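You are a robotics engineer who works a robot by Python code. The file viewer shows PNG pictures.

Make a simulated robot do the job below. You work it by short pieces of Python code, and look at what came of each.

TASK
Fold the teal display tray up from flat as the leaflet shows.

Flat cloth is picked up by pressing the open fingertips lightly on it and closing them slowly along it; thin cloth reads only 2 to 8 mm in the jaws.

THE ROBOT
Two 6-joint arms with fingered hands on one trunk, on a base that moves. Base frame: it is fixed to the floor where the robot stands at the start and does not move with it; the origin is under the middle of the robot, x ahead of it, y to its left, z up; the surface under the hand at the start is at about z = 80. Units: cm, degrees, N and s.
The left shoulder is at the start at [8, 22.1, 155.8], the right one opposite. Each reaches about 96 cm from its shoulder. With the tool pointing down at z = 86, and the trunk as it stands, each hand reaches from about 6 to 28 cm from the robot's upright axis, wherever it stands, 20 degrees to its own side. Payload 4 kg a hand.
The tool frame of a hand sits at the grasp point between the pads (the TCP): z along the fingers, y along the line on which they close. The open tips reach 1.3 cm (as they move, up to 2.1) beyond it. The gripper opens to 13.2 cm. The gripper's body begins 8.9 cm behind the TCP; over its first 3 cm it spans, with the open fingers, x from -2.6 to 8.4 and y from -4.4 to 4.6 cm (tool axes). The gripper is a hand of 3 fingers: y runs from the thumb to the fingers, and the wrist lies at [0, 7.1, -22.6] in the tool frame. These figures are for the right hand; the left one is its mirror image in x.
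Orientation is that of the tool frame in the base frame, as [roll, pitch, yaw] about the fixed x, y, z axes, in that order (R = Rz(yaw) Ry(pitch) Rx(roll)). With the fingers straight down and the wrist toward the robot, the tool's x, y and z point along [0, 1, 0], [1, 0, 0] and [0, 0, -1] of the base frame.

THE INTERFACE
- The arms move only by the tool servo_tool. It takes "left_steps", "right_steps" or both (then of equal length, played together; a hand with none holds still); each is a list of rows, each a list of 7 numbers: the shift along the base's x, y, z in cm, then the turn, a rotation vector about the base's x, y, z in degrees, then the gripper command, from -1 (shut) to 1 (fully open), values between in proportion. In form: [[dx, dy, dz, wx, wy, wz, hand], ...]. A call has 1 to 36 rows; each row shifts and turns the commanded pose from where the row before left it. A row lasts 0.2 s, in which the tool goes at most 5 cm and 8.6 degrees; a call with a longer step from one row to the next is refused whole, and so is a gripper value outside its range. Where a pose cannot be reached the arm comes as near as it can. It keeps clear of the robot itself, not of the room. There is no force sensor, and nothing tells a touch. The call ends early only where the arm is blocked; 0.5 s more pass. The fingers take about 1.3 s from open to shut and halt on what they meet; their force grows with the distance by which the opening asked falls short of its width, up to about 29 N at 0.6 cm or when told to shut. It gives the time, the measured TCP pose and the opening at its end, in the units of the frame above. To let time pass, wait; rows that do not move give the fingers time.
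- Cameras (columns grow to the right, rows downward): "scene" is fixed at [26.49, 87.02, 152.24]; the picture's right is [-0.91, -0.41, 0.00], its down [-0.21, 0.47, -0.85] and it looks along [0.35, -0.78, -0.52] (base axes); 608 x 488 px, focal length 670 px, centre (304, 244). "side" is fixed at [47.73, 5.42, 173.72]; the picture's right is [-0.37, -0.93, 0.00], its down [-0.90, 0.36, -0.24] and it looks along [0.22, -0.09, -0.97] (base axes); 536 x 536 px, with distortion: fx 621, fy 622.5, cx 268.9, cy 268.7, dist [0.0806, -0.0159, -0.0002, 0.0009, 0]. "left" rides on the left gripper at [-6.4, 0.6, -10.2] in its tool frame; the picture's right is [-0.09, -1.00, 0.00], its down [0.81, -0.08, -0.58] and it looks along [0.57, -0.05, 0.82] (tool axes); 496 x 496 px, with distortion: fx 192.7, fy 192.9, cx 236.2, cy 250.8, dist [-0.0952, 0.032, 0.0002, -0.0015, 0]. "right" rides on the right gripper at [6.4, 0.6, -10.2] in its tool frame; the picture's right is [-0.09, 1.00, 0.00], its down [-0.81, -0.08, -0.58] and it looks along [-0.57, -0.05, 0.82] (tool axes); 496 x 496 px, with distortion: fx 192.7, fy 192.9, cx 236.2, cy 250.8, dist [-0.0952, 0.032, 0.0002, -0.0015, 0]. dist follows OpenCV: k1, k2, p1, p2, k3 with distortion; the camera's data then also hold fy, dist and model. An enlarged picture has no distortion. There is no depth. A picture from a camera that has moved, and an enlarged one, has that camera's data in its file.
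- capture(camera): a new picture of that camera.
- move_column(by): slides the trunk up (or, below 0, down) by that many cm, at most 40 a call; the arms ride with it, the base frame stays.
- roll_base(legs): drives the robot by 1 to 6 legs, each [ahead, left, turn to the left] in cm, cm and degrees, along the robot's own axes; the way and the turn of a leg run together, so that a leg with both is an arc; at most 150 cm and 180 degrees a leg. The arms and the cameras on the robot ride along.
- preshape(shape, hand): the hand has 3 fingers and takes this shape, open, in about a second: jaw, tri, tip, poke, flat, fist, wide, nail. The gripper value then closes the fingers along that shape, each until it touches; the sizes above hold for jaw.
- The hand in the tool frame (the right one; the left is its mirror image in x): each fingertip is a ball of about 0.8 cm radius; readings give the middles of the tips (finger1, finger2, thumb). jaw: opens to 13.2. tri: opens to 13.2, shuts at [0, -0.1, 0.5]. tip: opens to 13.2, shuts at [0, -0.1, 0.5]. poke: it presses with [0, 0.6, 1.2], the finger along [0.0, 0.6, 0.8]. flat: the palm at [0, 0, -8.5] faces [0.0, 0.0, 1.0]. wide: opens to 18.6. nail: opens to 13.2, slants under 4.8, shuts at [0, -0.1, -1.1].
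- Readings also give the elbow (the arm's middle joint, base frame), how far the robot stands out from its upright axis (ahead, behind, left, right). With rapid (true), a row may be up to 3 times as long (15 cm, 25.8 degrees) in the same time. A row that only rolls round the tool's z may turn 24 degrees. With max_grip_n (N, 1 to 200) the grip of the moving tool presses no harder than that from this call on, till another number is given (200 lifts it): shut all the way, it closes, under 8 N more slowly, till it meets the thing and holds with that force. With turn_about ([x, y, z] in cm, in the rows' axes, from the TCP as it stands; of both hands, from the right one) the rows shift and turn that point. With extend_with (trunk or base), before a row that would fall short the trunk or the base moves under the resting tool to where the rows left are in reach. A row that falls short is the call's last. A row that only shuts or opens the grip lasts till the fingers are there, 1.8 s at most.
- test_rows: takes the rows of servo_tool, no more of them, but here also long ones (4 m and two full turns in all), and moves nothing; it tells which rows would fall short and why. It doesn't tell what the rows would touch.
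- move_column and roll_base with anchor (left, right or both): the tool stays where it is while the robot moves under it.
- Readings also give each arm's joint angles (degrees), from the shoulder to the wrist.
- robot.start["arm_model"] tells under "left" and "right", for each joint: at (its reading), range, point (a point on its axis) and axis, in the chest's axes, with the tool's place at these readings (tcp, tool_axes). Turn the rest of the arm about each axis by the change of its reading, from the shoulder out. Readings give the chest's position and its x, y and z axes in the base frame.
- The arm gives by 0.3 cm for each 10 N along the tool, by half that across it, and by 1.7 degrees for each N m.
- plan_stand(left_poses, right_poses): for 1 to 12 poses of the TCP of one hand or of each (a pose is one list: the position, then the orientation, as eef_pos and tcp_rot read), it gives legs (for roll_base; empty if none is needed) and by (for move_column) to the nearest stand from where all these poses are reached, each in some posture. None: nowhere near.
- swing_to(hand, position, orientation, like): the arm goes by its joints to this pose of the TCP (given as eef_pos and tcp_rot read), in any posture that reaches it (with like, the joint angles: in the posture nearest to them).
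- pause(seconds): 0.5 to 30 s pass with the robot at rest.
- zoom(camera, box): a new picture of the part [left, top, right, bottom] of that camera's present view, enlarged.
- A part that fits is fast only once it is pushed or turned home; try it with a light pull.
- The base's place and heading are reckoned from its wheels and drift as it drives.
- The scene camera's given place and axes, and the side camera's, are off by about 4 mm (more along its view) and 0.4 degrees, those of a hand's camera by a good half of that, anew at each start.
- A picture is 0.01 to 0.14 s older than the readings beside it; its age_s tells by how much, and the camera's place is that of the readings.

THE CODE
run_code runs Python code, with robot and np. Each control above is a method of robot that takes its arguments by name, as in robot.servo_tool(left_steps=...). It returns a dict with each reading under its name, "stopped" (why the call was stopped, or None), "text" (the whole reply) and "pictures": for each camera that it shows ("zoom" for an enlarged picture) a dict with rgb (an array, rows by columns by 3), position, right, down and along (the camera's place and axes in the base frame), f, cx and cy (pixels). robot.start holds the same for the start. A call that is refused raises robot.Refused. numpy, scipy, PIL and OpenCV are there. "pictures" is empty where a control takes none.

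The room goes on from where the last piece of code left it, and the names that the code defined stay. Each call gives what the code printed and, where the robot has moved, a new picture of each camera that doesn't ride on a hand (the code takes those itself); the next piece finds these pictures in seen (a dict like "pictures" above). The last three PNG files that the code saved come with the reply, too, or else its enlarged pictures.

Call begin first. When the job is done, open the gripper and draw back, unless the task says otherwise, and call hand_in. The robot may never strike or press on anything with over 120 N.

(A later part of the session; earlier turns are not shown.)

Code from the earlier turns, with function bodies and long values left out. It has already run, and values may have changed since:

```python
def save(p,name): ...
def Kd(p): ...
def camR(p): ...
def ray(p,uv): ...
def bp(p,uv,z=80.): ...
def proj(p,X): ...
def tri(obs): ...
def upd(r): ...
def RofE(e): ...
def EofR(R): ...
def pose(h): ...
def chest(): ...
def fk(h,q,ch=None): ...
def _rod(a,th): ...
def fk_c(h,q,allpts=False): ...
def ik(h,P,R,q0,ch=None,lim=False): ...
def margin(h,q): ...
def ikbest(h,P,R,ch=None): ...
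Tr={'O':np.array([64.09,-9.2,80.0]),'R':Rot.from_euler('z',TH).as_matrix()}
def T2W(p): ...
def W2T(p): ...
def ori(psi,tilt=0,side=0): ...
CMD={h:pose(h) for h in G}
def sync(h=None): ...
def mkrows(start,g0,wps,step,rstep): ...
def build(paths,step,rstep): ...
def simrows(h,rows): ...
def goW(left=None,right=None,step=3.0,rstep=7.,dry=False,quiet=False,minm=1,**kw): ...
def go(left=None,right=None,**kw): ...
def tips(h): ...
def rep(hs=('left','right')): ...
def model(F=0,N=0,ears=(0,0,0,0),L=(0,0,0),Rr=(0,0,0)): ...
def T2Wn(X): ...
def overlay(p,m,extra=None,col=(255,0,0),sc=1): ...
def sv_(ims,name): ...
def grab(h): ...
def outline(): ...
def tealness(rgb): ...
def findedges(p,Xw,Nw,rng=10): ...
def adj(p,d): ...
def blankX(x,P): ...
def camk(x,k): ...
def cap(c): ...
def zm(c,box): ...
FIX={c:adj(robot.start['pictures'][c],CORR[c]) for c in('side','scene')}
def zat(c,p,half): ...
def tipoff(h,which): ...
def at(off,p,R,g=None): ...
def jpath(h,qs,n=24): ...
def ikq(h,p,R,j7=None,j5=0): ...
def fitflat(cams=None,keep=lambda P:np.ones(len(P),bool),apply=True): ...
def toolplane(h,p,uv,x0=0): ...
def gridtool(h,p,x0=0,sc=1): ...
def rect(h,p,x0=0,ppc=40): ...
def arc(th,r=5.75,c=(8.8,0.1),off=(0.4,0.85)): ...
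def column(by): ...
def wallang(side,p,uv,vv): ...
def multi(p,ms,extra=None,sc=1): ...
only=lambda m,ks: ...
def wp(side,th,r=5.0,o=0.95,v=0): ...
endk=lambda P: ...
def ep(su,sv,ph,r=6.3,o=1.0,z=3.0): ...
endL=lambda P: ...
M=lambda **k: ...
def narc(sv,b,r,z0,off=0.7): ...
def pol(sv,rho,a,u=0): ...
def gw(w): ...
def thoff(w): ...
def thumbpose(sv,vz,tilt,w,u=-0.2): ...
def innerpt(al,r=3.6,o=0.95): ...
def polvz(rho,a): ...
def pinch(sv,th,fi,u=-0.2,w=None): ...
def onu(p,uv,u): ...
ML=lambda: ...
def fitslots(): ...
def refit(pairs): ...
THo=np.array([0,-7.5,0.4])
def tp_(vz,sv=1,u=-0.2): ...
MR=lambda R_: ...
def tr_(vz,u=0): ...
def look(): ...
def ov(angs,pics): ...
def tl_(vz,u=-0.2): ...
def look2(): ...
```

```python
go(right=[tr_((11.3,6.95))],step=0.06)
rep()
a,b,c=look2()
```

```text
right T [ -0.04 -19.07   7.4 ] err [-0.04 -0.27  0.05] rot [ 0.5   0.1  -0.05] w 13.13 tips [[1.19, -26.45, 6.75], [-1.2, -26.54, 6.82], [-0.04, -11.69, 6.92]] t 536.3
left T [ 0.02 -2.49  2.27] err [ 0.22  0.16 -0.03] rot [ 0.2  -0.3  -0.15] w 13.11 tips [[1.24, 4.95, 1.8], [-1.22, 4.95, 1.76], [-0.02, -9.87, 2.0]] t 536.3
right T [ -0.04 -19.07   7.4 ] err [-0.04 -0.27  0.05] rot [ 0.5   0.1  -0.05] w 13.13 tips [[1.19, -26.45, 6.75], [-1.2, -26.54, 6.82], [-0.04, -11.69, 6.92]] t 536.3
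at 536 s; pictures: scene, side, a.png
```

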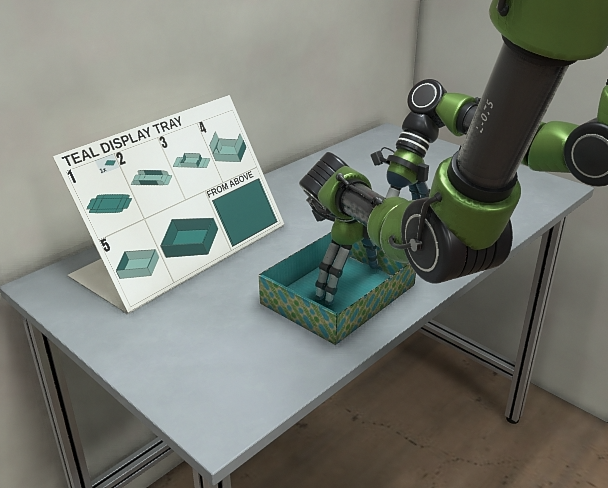

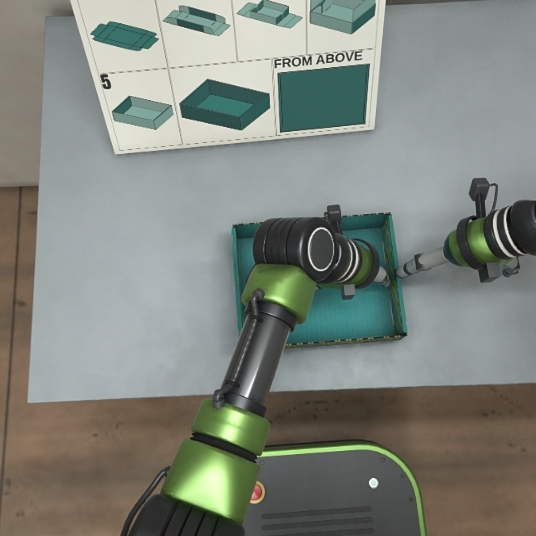

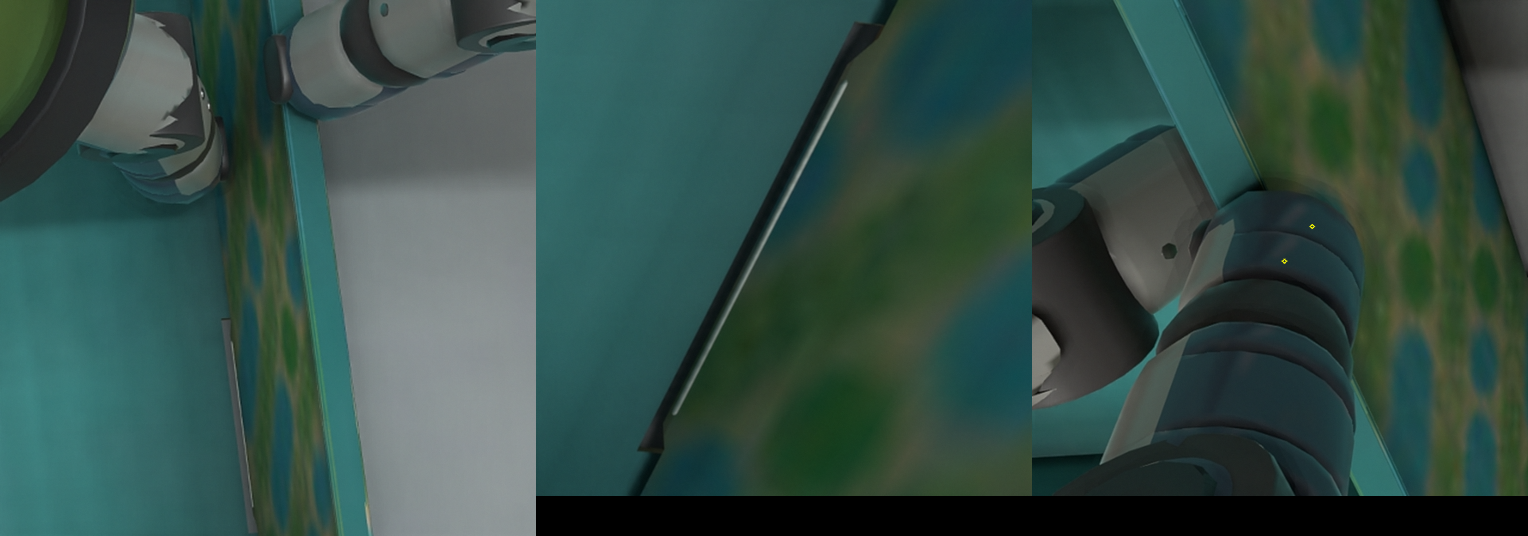

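```python
go(right=[tr_((11.8,6.95))],step=0.1)
Rl=ori(90,-4.3)
p=at(THo,[-0.2,-10.15,1.9],Rl)
print(p[0]+Rl@np.array([1.2,7.4,0.5]), p[0]+Rl@np.array([-1.2,7.4,0.5]))
assert (p[0]+Rl@np.array([1.2,7.4,0.5]))[2]<1.0
ws=[at(THo,[-0.2,-10.15,1.9],ori(90,-t)) for t in np.linspace(0.5,4.3,8)]
go(left=ws,step=0.2,rstep=0.6)
rep()
a,b,c=look2()
```

```text
right T [ -0.02 -19.35   7.31] err [-0.02 -0.05 -0.04] rot [ 0.5   0.2  -0.05] w 13.13 tips [[1.2, -26.74, 6.66], [-1.19, -26.83, 6.74], [-0.01, -11.29, 7.24]] t 537.9
[-1.4   4.7   0.68] [1.   4.7  0.68]
left T [-0.07 -2.71  1.83] err [ 0.13 -0.07  0.09] rot [ 0.6  -0.4   0.16] w 13.15 tips [[1.12, 4.68, 0.86], [-1.34, 4.66, 0.81], [-0.02, -10.18, 1.84]] t 539.8
left T [-0.07 -2.71  1.83] err [ 0.13 -0.07  0.09] rot [ 0.6  -0.4   0.16] w 13.15 tips [[1.12, 4.68, 0.86], [-1.34, 4.66, 0.81], [-0.02, -10.18, 1.84]] t 539.8
right T [ -0.02 -19.35   7.27] err [-0.02 -0.05 -0.08] rot [ 0.2   0.2  -0.15] w 13.12 tips [[1.19, -26.75, 6.66], [-1.2, -26.83, 6.73], [0.03, -11.86, 6.86]] t 539.8
at 540 s; pictures: scene, side, a.png
```

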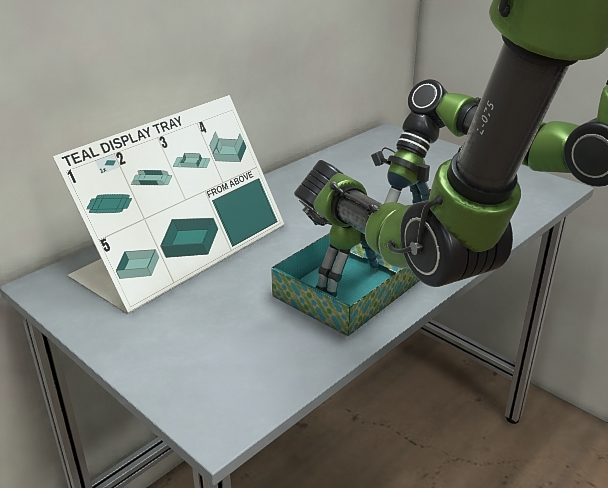

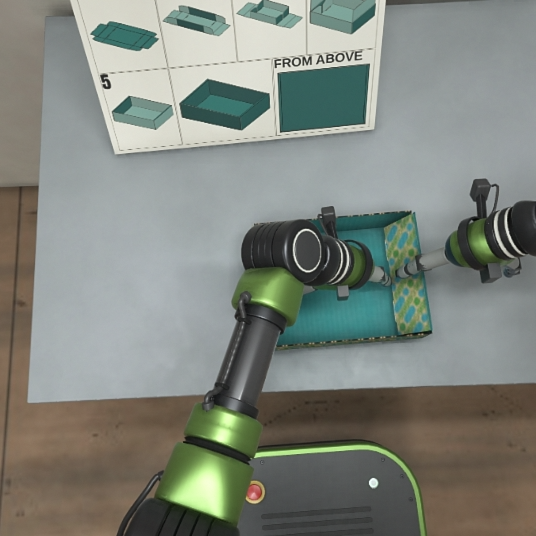

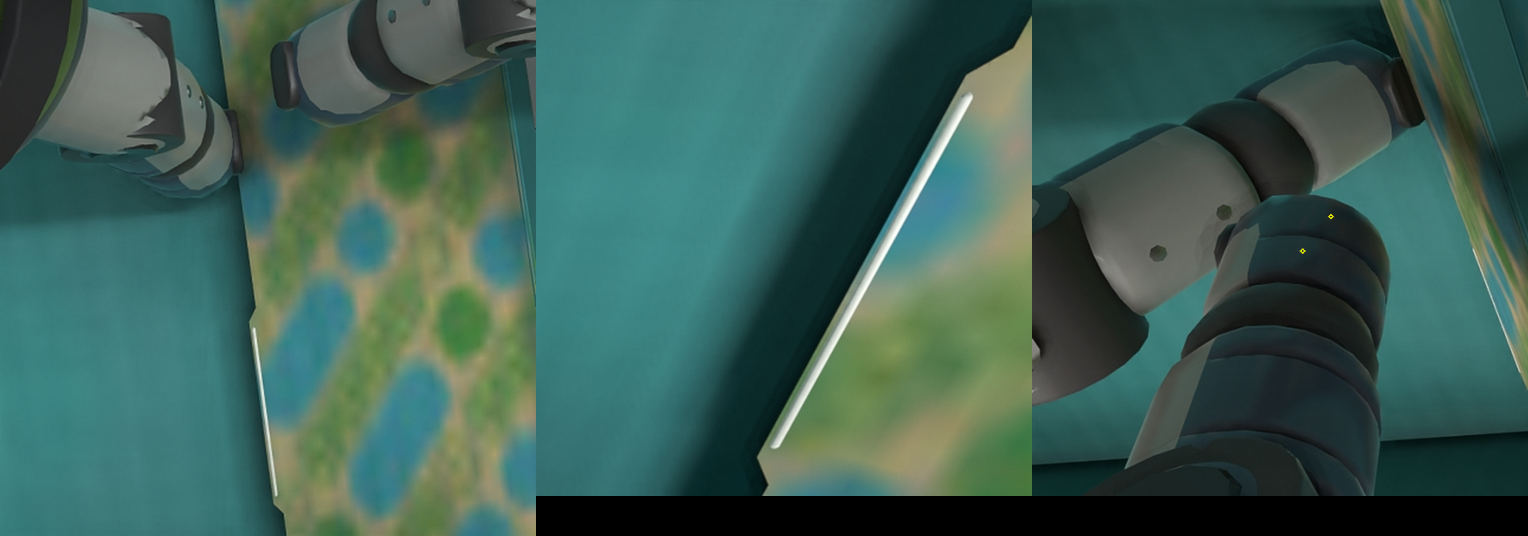

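```python
go(right=[tr_((11.8,9.0))],step=0.5)
Tr['O']=T2W([0,-2.8,0])
e=zat('side',(8.6,-11.7,6.3),19); f=zat('side',(-8.6,-11.7,6.3),19); h=zat('scene',(-8.9,11.7,3),40)
m=MR((88,70,62))
sv_([overlay(x,m) for x in (e,f,h)],'b.png')
s0=robot.start['pictures']['side']
try:
    s0=dict(FIX['side'],rgb=s0['rgb'])
except Exception as ex: print(ex)
sv_([overlay(s0,model(),sc=2)],'a.png')
rep(); print(Tr)
```

```text
right T [  0.02 -19.43   9.18] err [ 0.02 -0.13 -0.22] rot [ 0.2   0.2  -0.05] w 13.12 tips [[1.24, -26.81, 8.57], [-1.15, -26.9, 8.64], [0.06, -11.93, 8.77]] t 541.3
left T [-0.05  0.09  1.82] err [ 0.15 -0.07  0.08] rot [ 0.8  -0.3   0.16] w 13.06 tips [[1.13, 7.49, 0.87], [-1.33, 7.47, 0.83], [-0.02, -7.42, 1.8]] t 541.3
right T [  0.02 -16.63   9.18] err [ 0.02 -0.13 -0.22] rot [ 0.2   0.2  -0.05] w 13.12 tips [[1.24, -24.01, 8.57], [-1.15, -24.1, 8.64], [0.06, -9.13, 8.77]] t 541.3
{'O': array([ 62.56, -11.47,  80.  ]), 'R': array([[ 0.96,  0.29,  0.  ],
       [-0.29,  0.96,  0.  ],
       [ 0.  ,  0.  ,  1.  ]])}
at 541 s; pictures: scene, side, b.png, a.png
```

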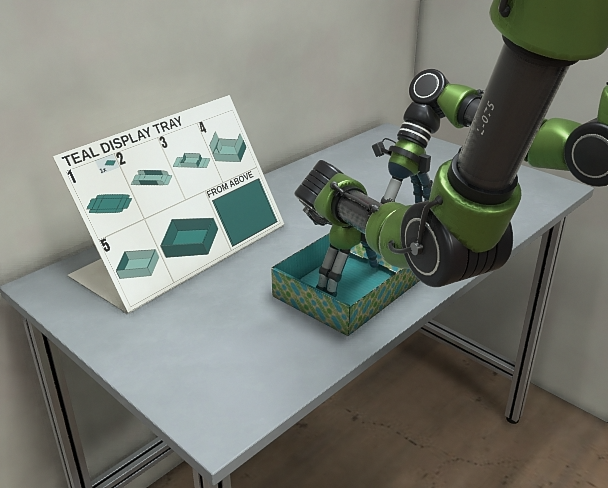

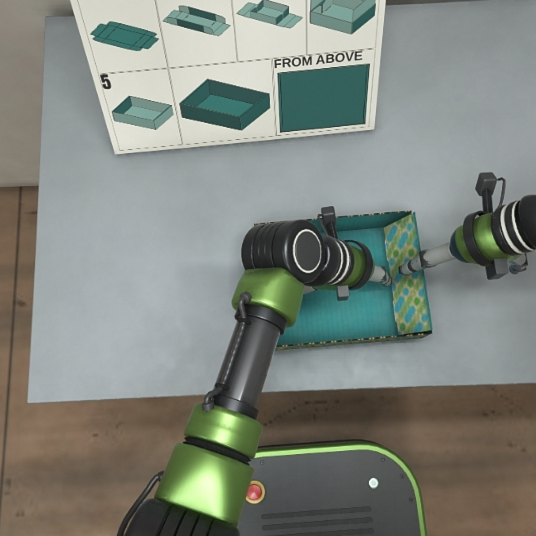

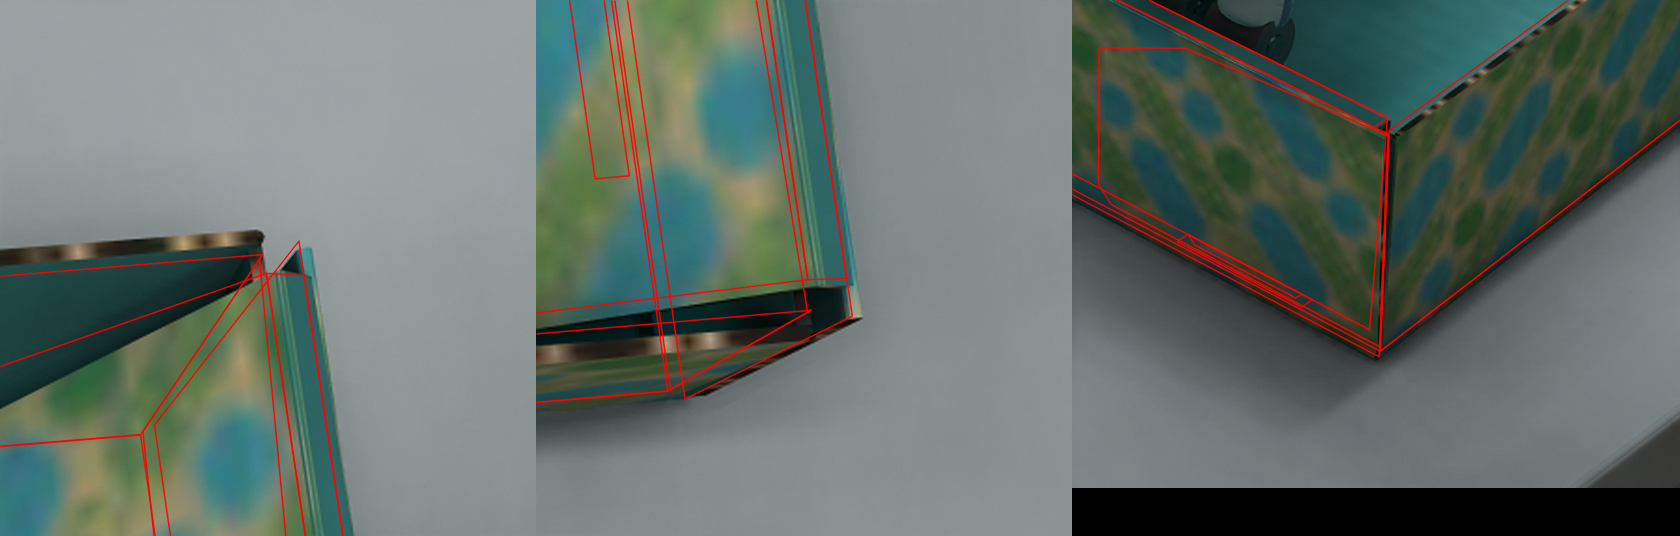

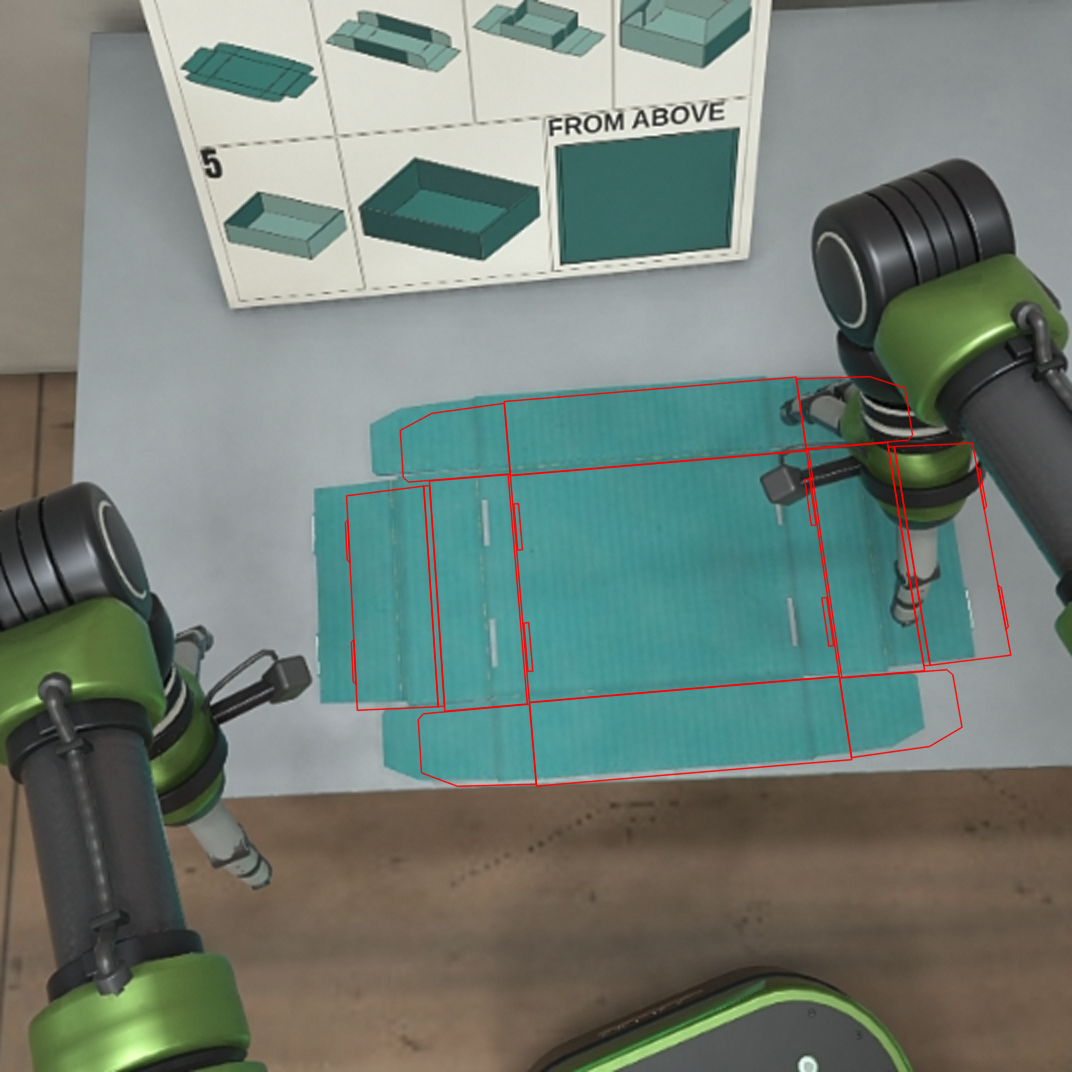

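```python
go(right=[tr_((14.0,9.0)),tr_((14.0,3.2))],step=1.0)
go(right=[tr_((13.3,3.2))],step=0.3)
ws=[at(THo,[-0.2,-7.35,1.9],ori(90,-t)) for t in np.linspace(3.8,0,5)]
go(left=ws,step=0.3,rstep=1.0)
go(right=[tr_((11.4,3.2))],step=0.2)
Tr['O']=T2W([0,1.6,0])
rep()
a=zat('side',(-3,-11,4),30); b=zat('left',(4.7,-11.3,0.2),60); c=zat('right',(0,-11.7,5),70)
sv_([a,b,c],'a.png')
sv_(ov((90,75,78),[a,b,c]),'b.png')
```

```text
right T [  0.05 -21.46   3.45] err [ 0.05  0.04 -0.15] rot [ 0.2   0.2  -0.15] w 13.12 tips [[1.26, -28.85, 2.84], [-1.13, -28.94, 2.91], [0.09, -13.97, 3.04]] t 544.7
right T [  0.03 -20.87   3.54] err [ 0.03 -0.07 -0.06] rot [ 0.2   0.1  -0.05] w 13.12 tips [[1.25, -28.26, 2.93], [-1.14, -28.35, 3.0], [0.06, -13.38, 3.13]] t 545.6
left T [-0.15  0.11  2.17] err [ 0.05 -0.04 -0.13] rot [ 0.1  -0.4   0.05] w 13.03 tips [[1.04, 7.56, 1.69], [-1.42, 7.54, 1.64], [-0.13, -7.38, 1.67]] t 547.0
right T [ -0.02 -18.99   3.39] err [-0.02 -0.09 -0.21] rot [ 0.2   0.2  -0.05] w 13.1 tips [[1.2, -26.38, 2.78], [-1.19, -26.47, 2.85], [0.01, -11.5, 2.98]] t 549.2
left T [-0.13 -1.45  2.16] err [ 0.07  0.   -0.14] rot [ 0.1  -0.4   0.05] w 13.16 tips [[1.06, 5.99, 1.68], [-1.4, 5.98, 1.63], [-0.11, -8.95, 1.66]] t 549.2
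right T [ -0.02 -20.59   3.39] err [-0.02 -0.09 -0.21] rot [ 0.2   0.2  -0.05] w 13.1 tips [[1.2, -27.98, 2.78], [-1.19, -28.07, 2.85], [0.01, -13.1, 2.98]] t 549.2
at 549 s; pictures: scene, side, a.png, b.png
```

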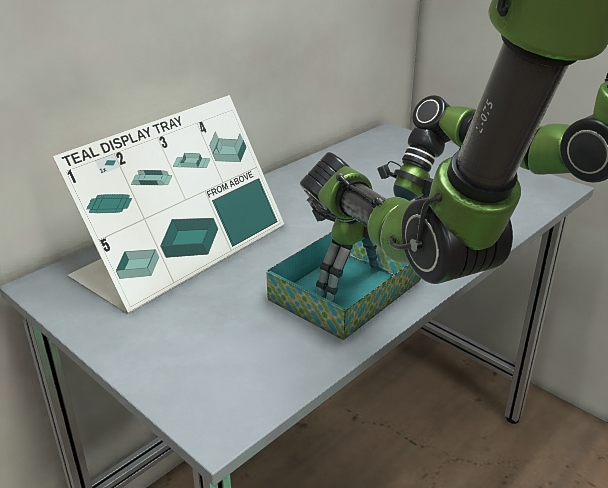

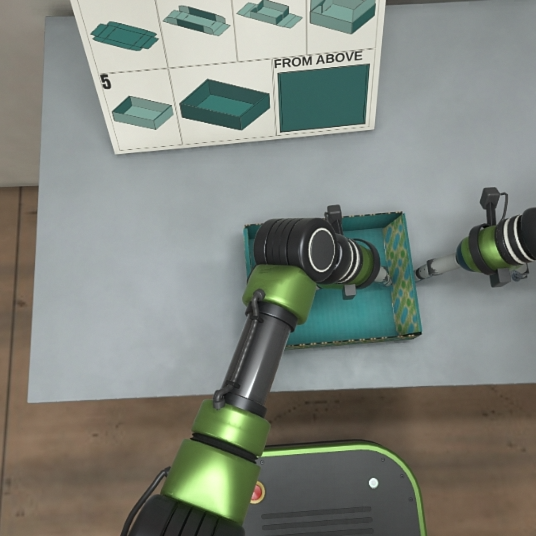

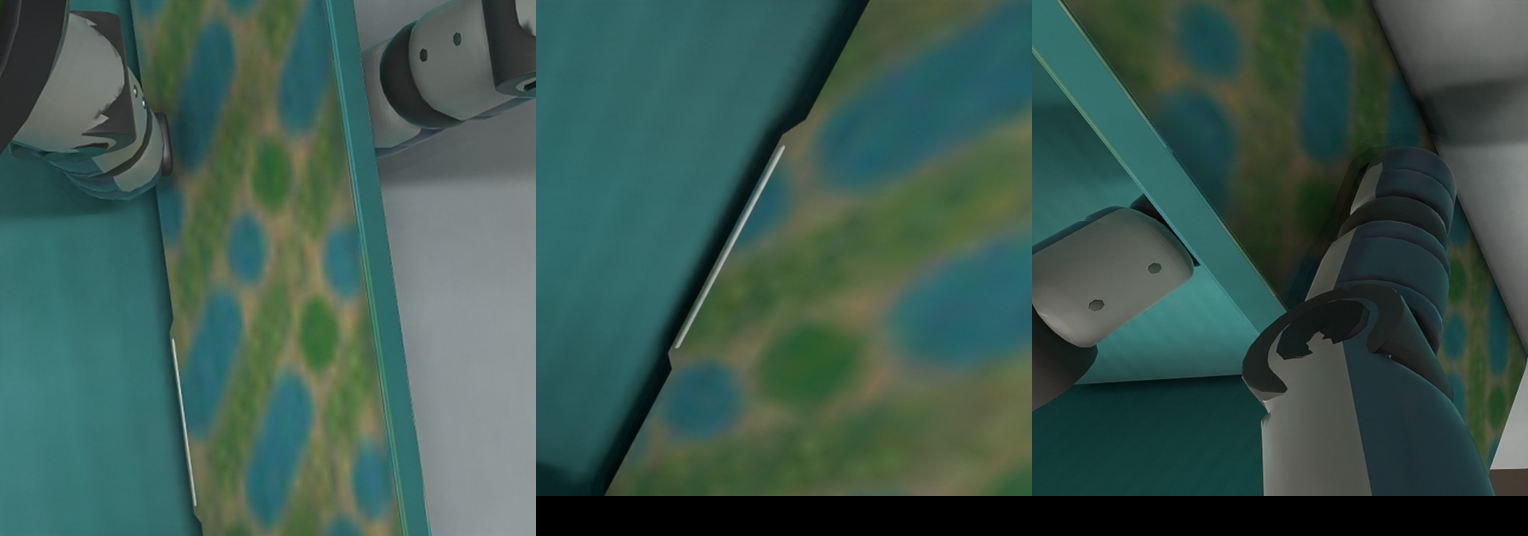

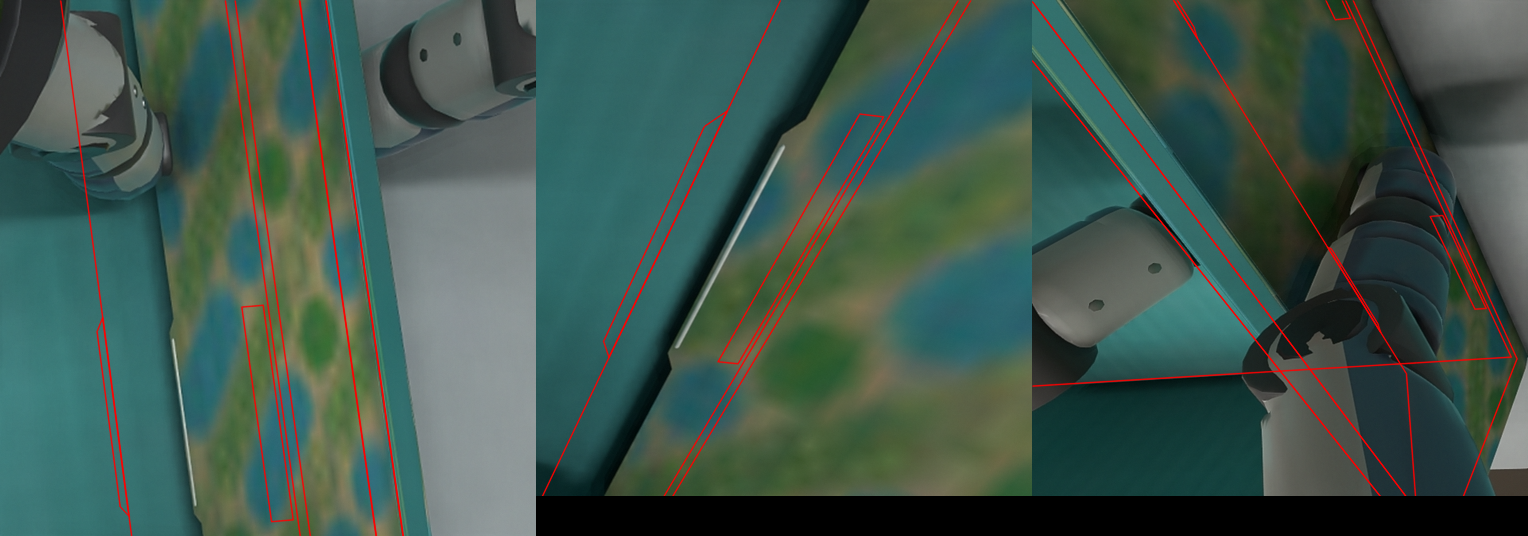

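```python
Tr['O']=T2W([0,-0.25,0])
print(W2T(CMD['right'][0]), W2T(CMD['left'][0]))
go(right=[tr_((11.45,3.2))],step=0.15)
Tr['O']=T2W([0,1.3,0])
rep()
a=zat('side',(-3,-11,4),30); b=zat('left',(4.7,-11.3,0.2),35); c=zat('side',(8.6,-11.7,6.3),19)
sv_([a,b,c],'a.png')
sv_(ov((90,80,100),[a,b,c]),'b.png')
```

```text
[  0.   -20.25   3.6 ] [-0.2 -1.2  2.3]
right T [ -0.03 -19.06   3.49] err [-0.03 -0.11 -0.11] rot [ 0.2   0.2  -0.15] w 13.14 tips [[1.18, -26.45, 2.88], [-1.21, -26.53, 2.95], [0.02, -11.56, 3.08]] t 551.6
left T [-0.14 -2.5   2.16] err [ 0.06 -0.   -0.14] rot [ 0.1  -0.4   0.05] w 13.16 tips [[1.05, 4.94, 1.68], [-1.4, 4.93, 1.63], [-0.12, -10.0, 1.66]] t 551.6
right T [ -0.03 -20.36   3.49] err [-0.03 -0.11 -0.11] rot [ 0.2   0.2  -0.15] w 13.14 tips [[1.18, -27.75, 2.88], [-1.21, -27.83, 2.95], [0.02, -12.86, 3.08]] t 551.6
at 552 s; pictures: scene, side, a.png, b.png
```

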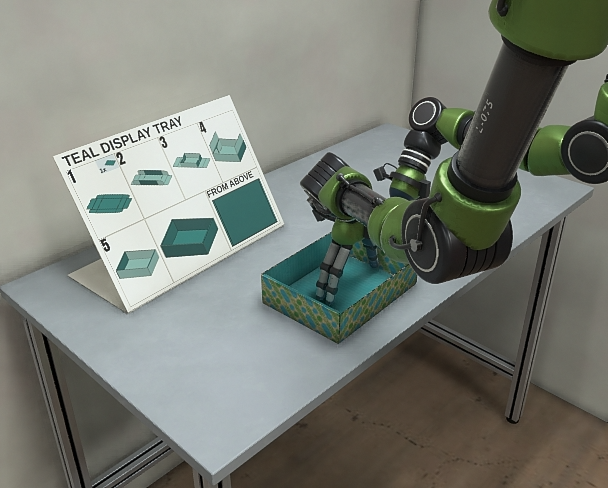

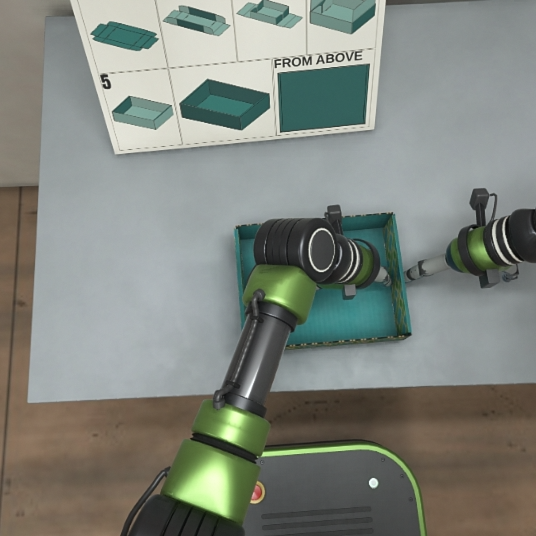

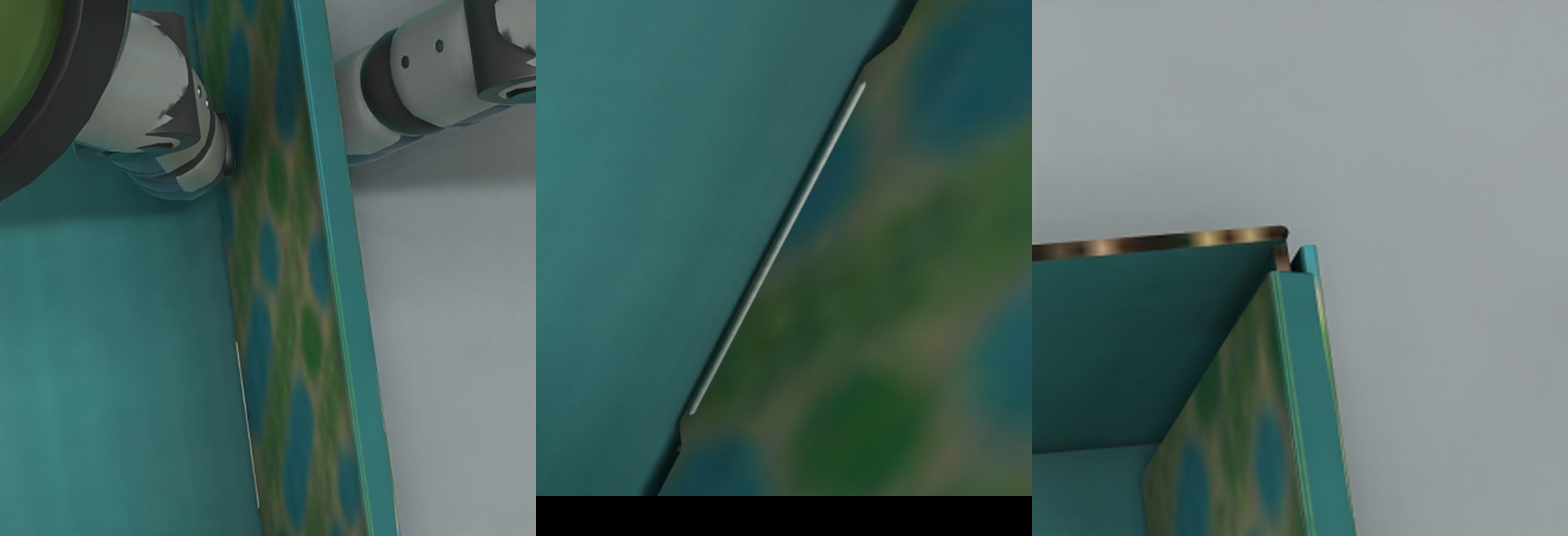

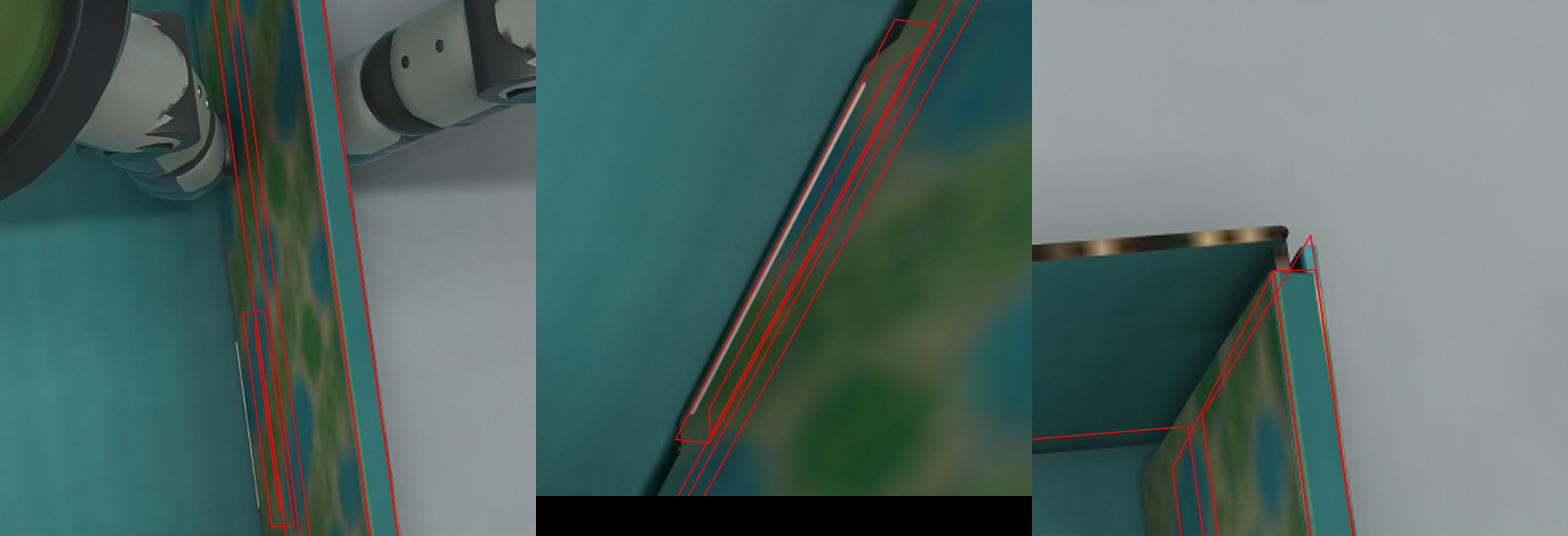

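```python
go(right=[tr_((12.45,3.2))],step=0.1)
Tr['O']=T2W([-0.08,0.22,0])
b0=zat('left',(4.7,-11.3,0.2),35)
pl=W2T(CMD['left'][0])+ori(90)@THo; print(pl)
ws=[at(THo,pl,ori(90,-t)) for t in np.linspace(0.5,4.9,8)]
go(left=ws,step=0.2,rstep=0.7)
rep()
a=zat('side',(-3,-11,4),30); b=zat('left',(4.7,-11.3,0.2),35)
sv_([a,b0,b],'a.png')
```

```text
right T [ -0.1  -19.95   3.51] err [-0.1   0.   -0.09] rot [ 0.2   0.2  -0.15] w 13.14 tips [[1.11, -27.34, 2.9], [-1.28, -27.42, 2.97], [-0.05, -12.46, 3.1]] t 552.7
[ -0.12 -10.22   1.9 ]
left T [ 0.05 -2.75  1.92] err [ 0.17 -0.04  0.26] rot [ 1.3  -0.4   0.26] w 13.19 tips [[1.18, 4.71, 1.08], [-1.23, 4.63, 0.91], [0.07, -10.2, 1.84]] t 554.9
left T [ 0.05 -2.75  1.92] err [ 0.17 -0.04  0.26] rot [ 1.3  -0.4   0.26] w 13.19 tips [[1.18, 4.71, 1.08], [-1.23, 4.63, 0.91], [0.07, -10.2, 1.84]] t 554.9
right T [  0.03 -20.19   3.49] err [-0.05 -0.02 -0.11] rot [ 0.2   0.2  -0.15] w 13.14 tips [[1.24, -27.58, 2.88], [-1.15, -27.66, 2.95], [0.13, -12.67, 3.0]] t 554.9
at 555 s; pictures: scene, side, a.png
```

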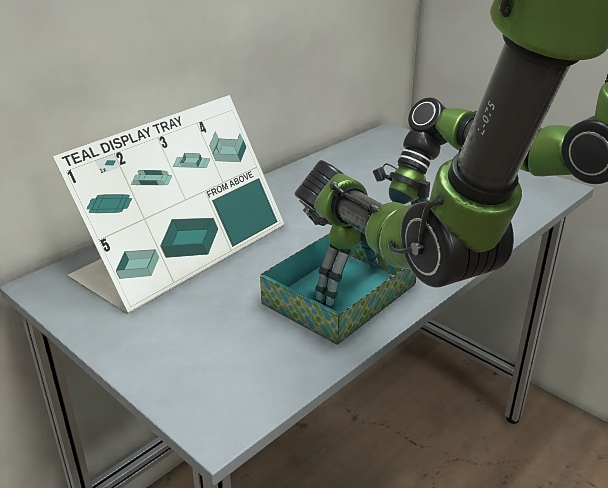

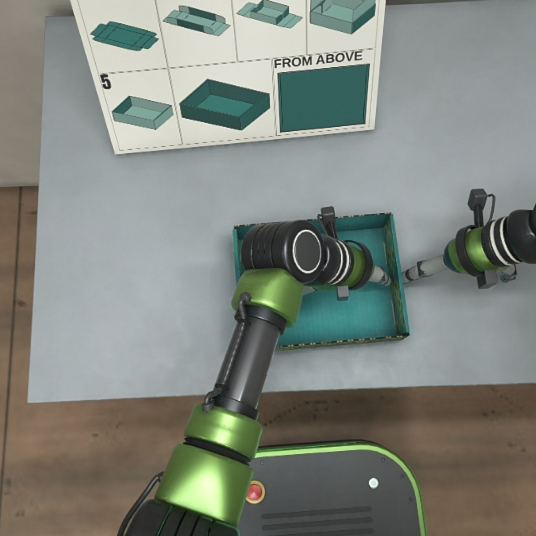

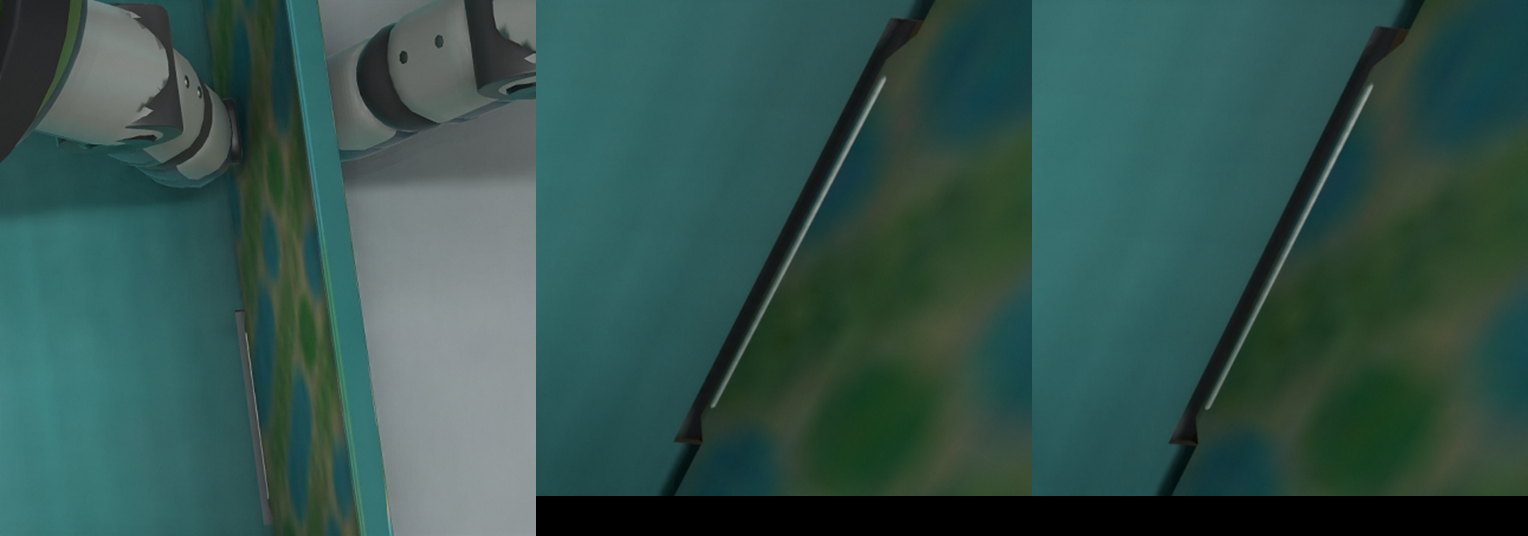

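```python
go(right=[tr_((13.5,3.2))],step=0.15)
go(right=[tr_((13.6,8.2)),tr_((11.45,8.2))],step=0.8)
go(right=[tr_((11.45,7.7))],step=0.2)
rep()
a,b,c=look2()
e=zat('side',(0,-11.7,6.8),19); g=zat('left',(0,-11.7,6.8),45)
m=MR((90,80,100)); m={k:v for k,v in m.items() if k in('R1',)}
th=tips('right')[2]; ex=[th, th-np.array([0,0,0.8]), [th[0],th[1],6.4]]
sv_([overlay(x,m,extra=ex) for x in (e,c,g)],'b.png')
```

```text
right T [  0.03 -20.9    3.49] err [ 0.03  0.1  -0.11] rot [ 0.1   0.2  -0.05] w 13.14 tips [[1.26, -28.29, 2.89], [-1.13, -28.38, 2.97], [0.01, -13.44, 3.13]] t 556.7
right T [ -0.05 -18.9    8.61] err [-0.05  0.05  0.01] rot [ 0.2   0.2  -0.15] w 13.14 tips [[1.16, -26.29, 8.0], [-1.23, -26.38, 8.07], [-0.06, -11.44, 8.26]] t 559.2
right T [  0.11 -18.86   7.99] err [ 0.11  0.09 -0.11] rot [ 0.2   0.2  -0.15] w 13.14 tips [[1.32, -26.25, 7.38], [-1.07, -26.33, 7.45], [0.09, -11.4, 7.64]] t 560.2
left T [ 0.07 -2.74  1.94] err [ 0.19 -0.03  0.28] rot [ 1.2  -0.5   0.16] w 13.19 tips [[1.19, 4.62, 0.94], [-1.2, 4.63, 0.92], [0.11, -10.3, 1.83]] t 560.2
right T [  0.11 -18.86   7.99] err [ 0.11  0.09 -0.11] rot [ 0.2   0.2  -0.15] w 13.14 tips [[1.32, -26.25, 7.38], [-1.07, -26.33, 7.45], [0.09, -11.4, 7.64]] t 560.2
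at 560 s; pictures: scene, side, a.png, b.png
```

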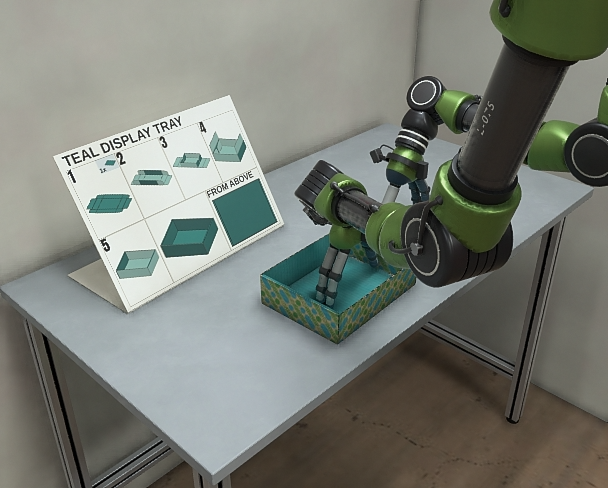

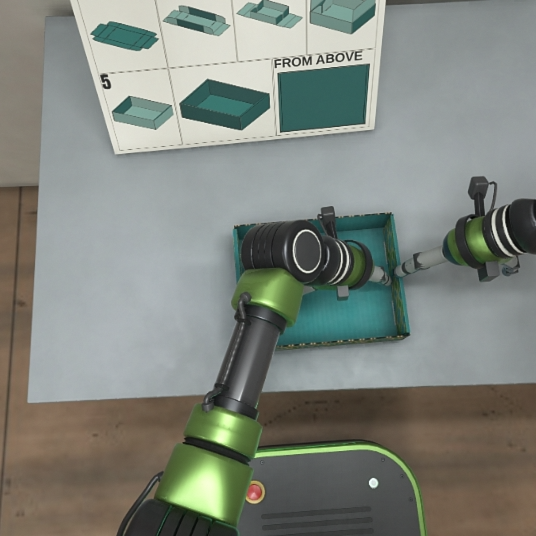

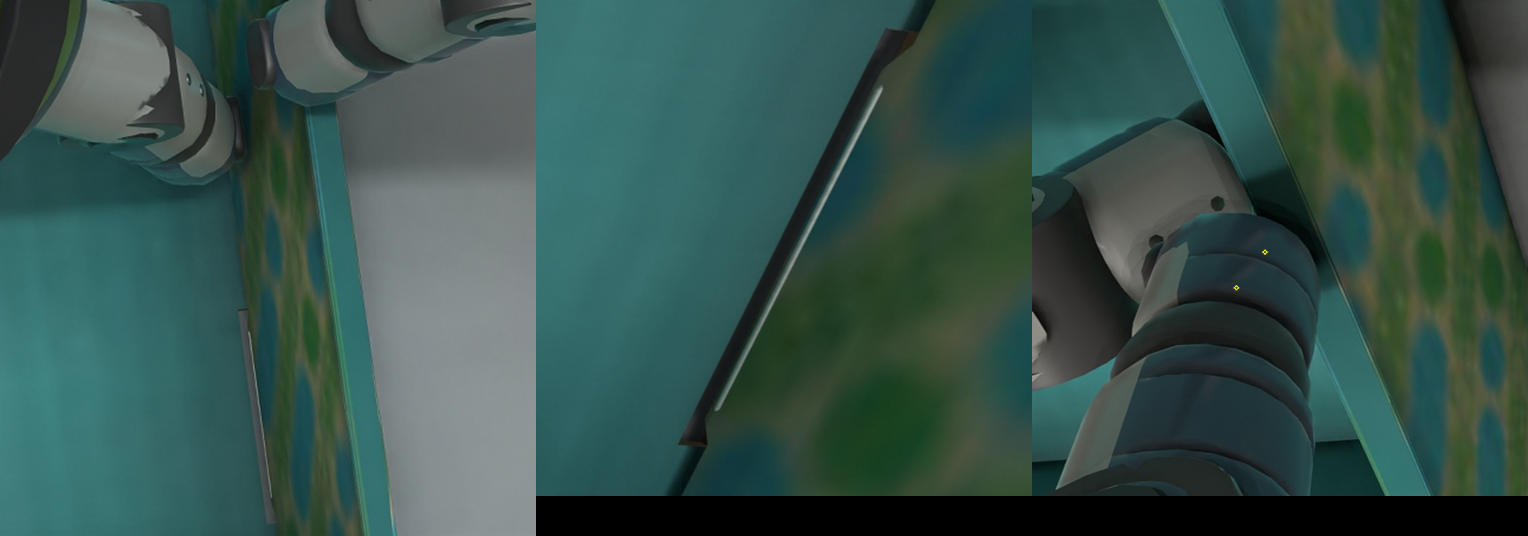

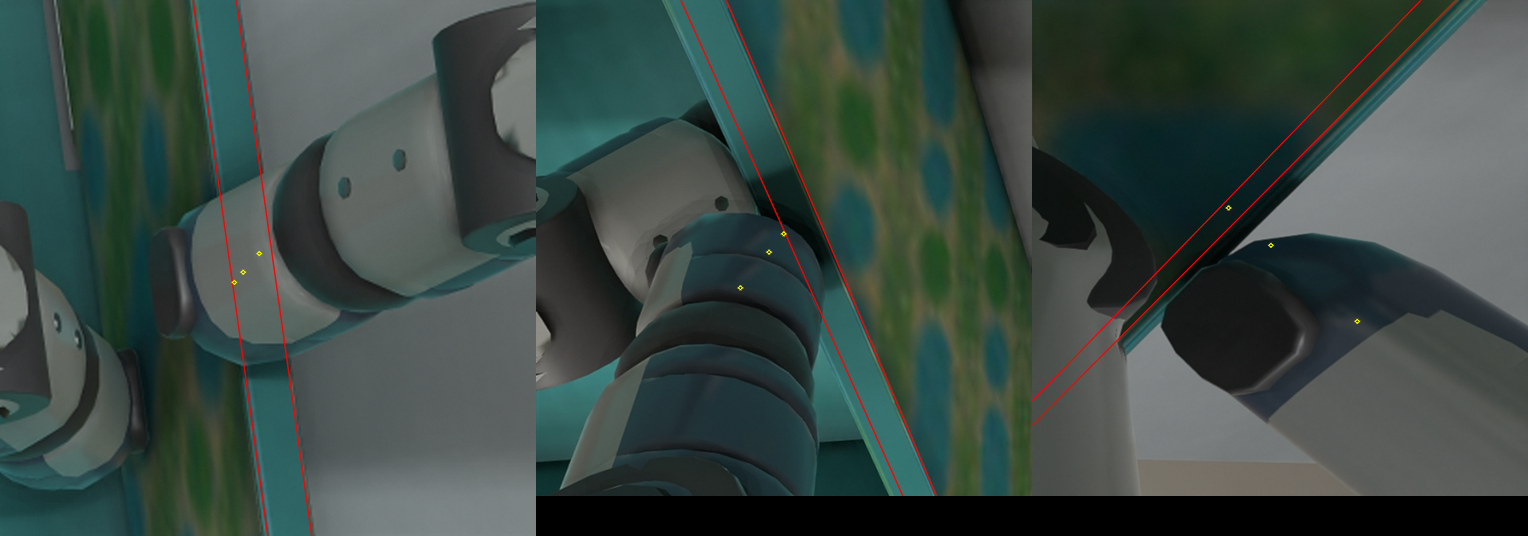

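```python
go(right=[tr_((11.48,7.0))],step=0.15)
go(right=[tr_((11.48,6.7))],step=0.1)
b0=zat('left',(4.7,-11.3,0.2),35)
go(right=[tr_((11.48,6.45))],step=0.1)
rep()
a,b,c=look2()
sv_([b0,b],'b.png')
```

```text
right T [  0.07 -18.89   7.39] err [ 0.07  0.09 -0.01] rot [ 0.8   0.1  -0.15] w 13.14 tips [[1.28, -26.27, 6.7], [-1.11, -26.36, 6.77], [0.1, -11.13, 7.19]] t 561.4
right T [  0.16 -18.96   7.4 ] err [0.16 0.02 0.3 ] rot [1.3  0.   0.05] w 13.14 tips [[1.39, -26.33, 6.65], [-1.0, -26.42, 6.72], [0.12, -11.39, 7.19]] t 562.3
right T [  0.12 -18.9    7.19] err [0.12 0.08 0.34] rot [1.7  0.   0.05] w 13.14 tips [[1.36, -26.27, 6.39], [-1.03, -26.37, 6.45], [0.08, -11.34, 7.03]] t 563.2
left T [ 0.07 -2.74  1.91] err [ 0.19 -0.03  0.25] rot [ 1.2  -0.5   0.26] w 13.17 tips [[1.26, 4.62, 0.9], [-1.21, 4.63, 0.89], [0.13, -10.24, 1.99]] t 563.2
right T [  0.12 -18.9    7.19] err [0.12 0.08 0.34] rot [1.7  0.   0.05] w 13.14 tips [[1.36, -26.27, 6.39], [-1.03, -26.37, 6.45], [0.08, -11.34, 7.03]] t 563.2
at 563 s; pictures: scene, side, a.png, b.png
```

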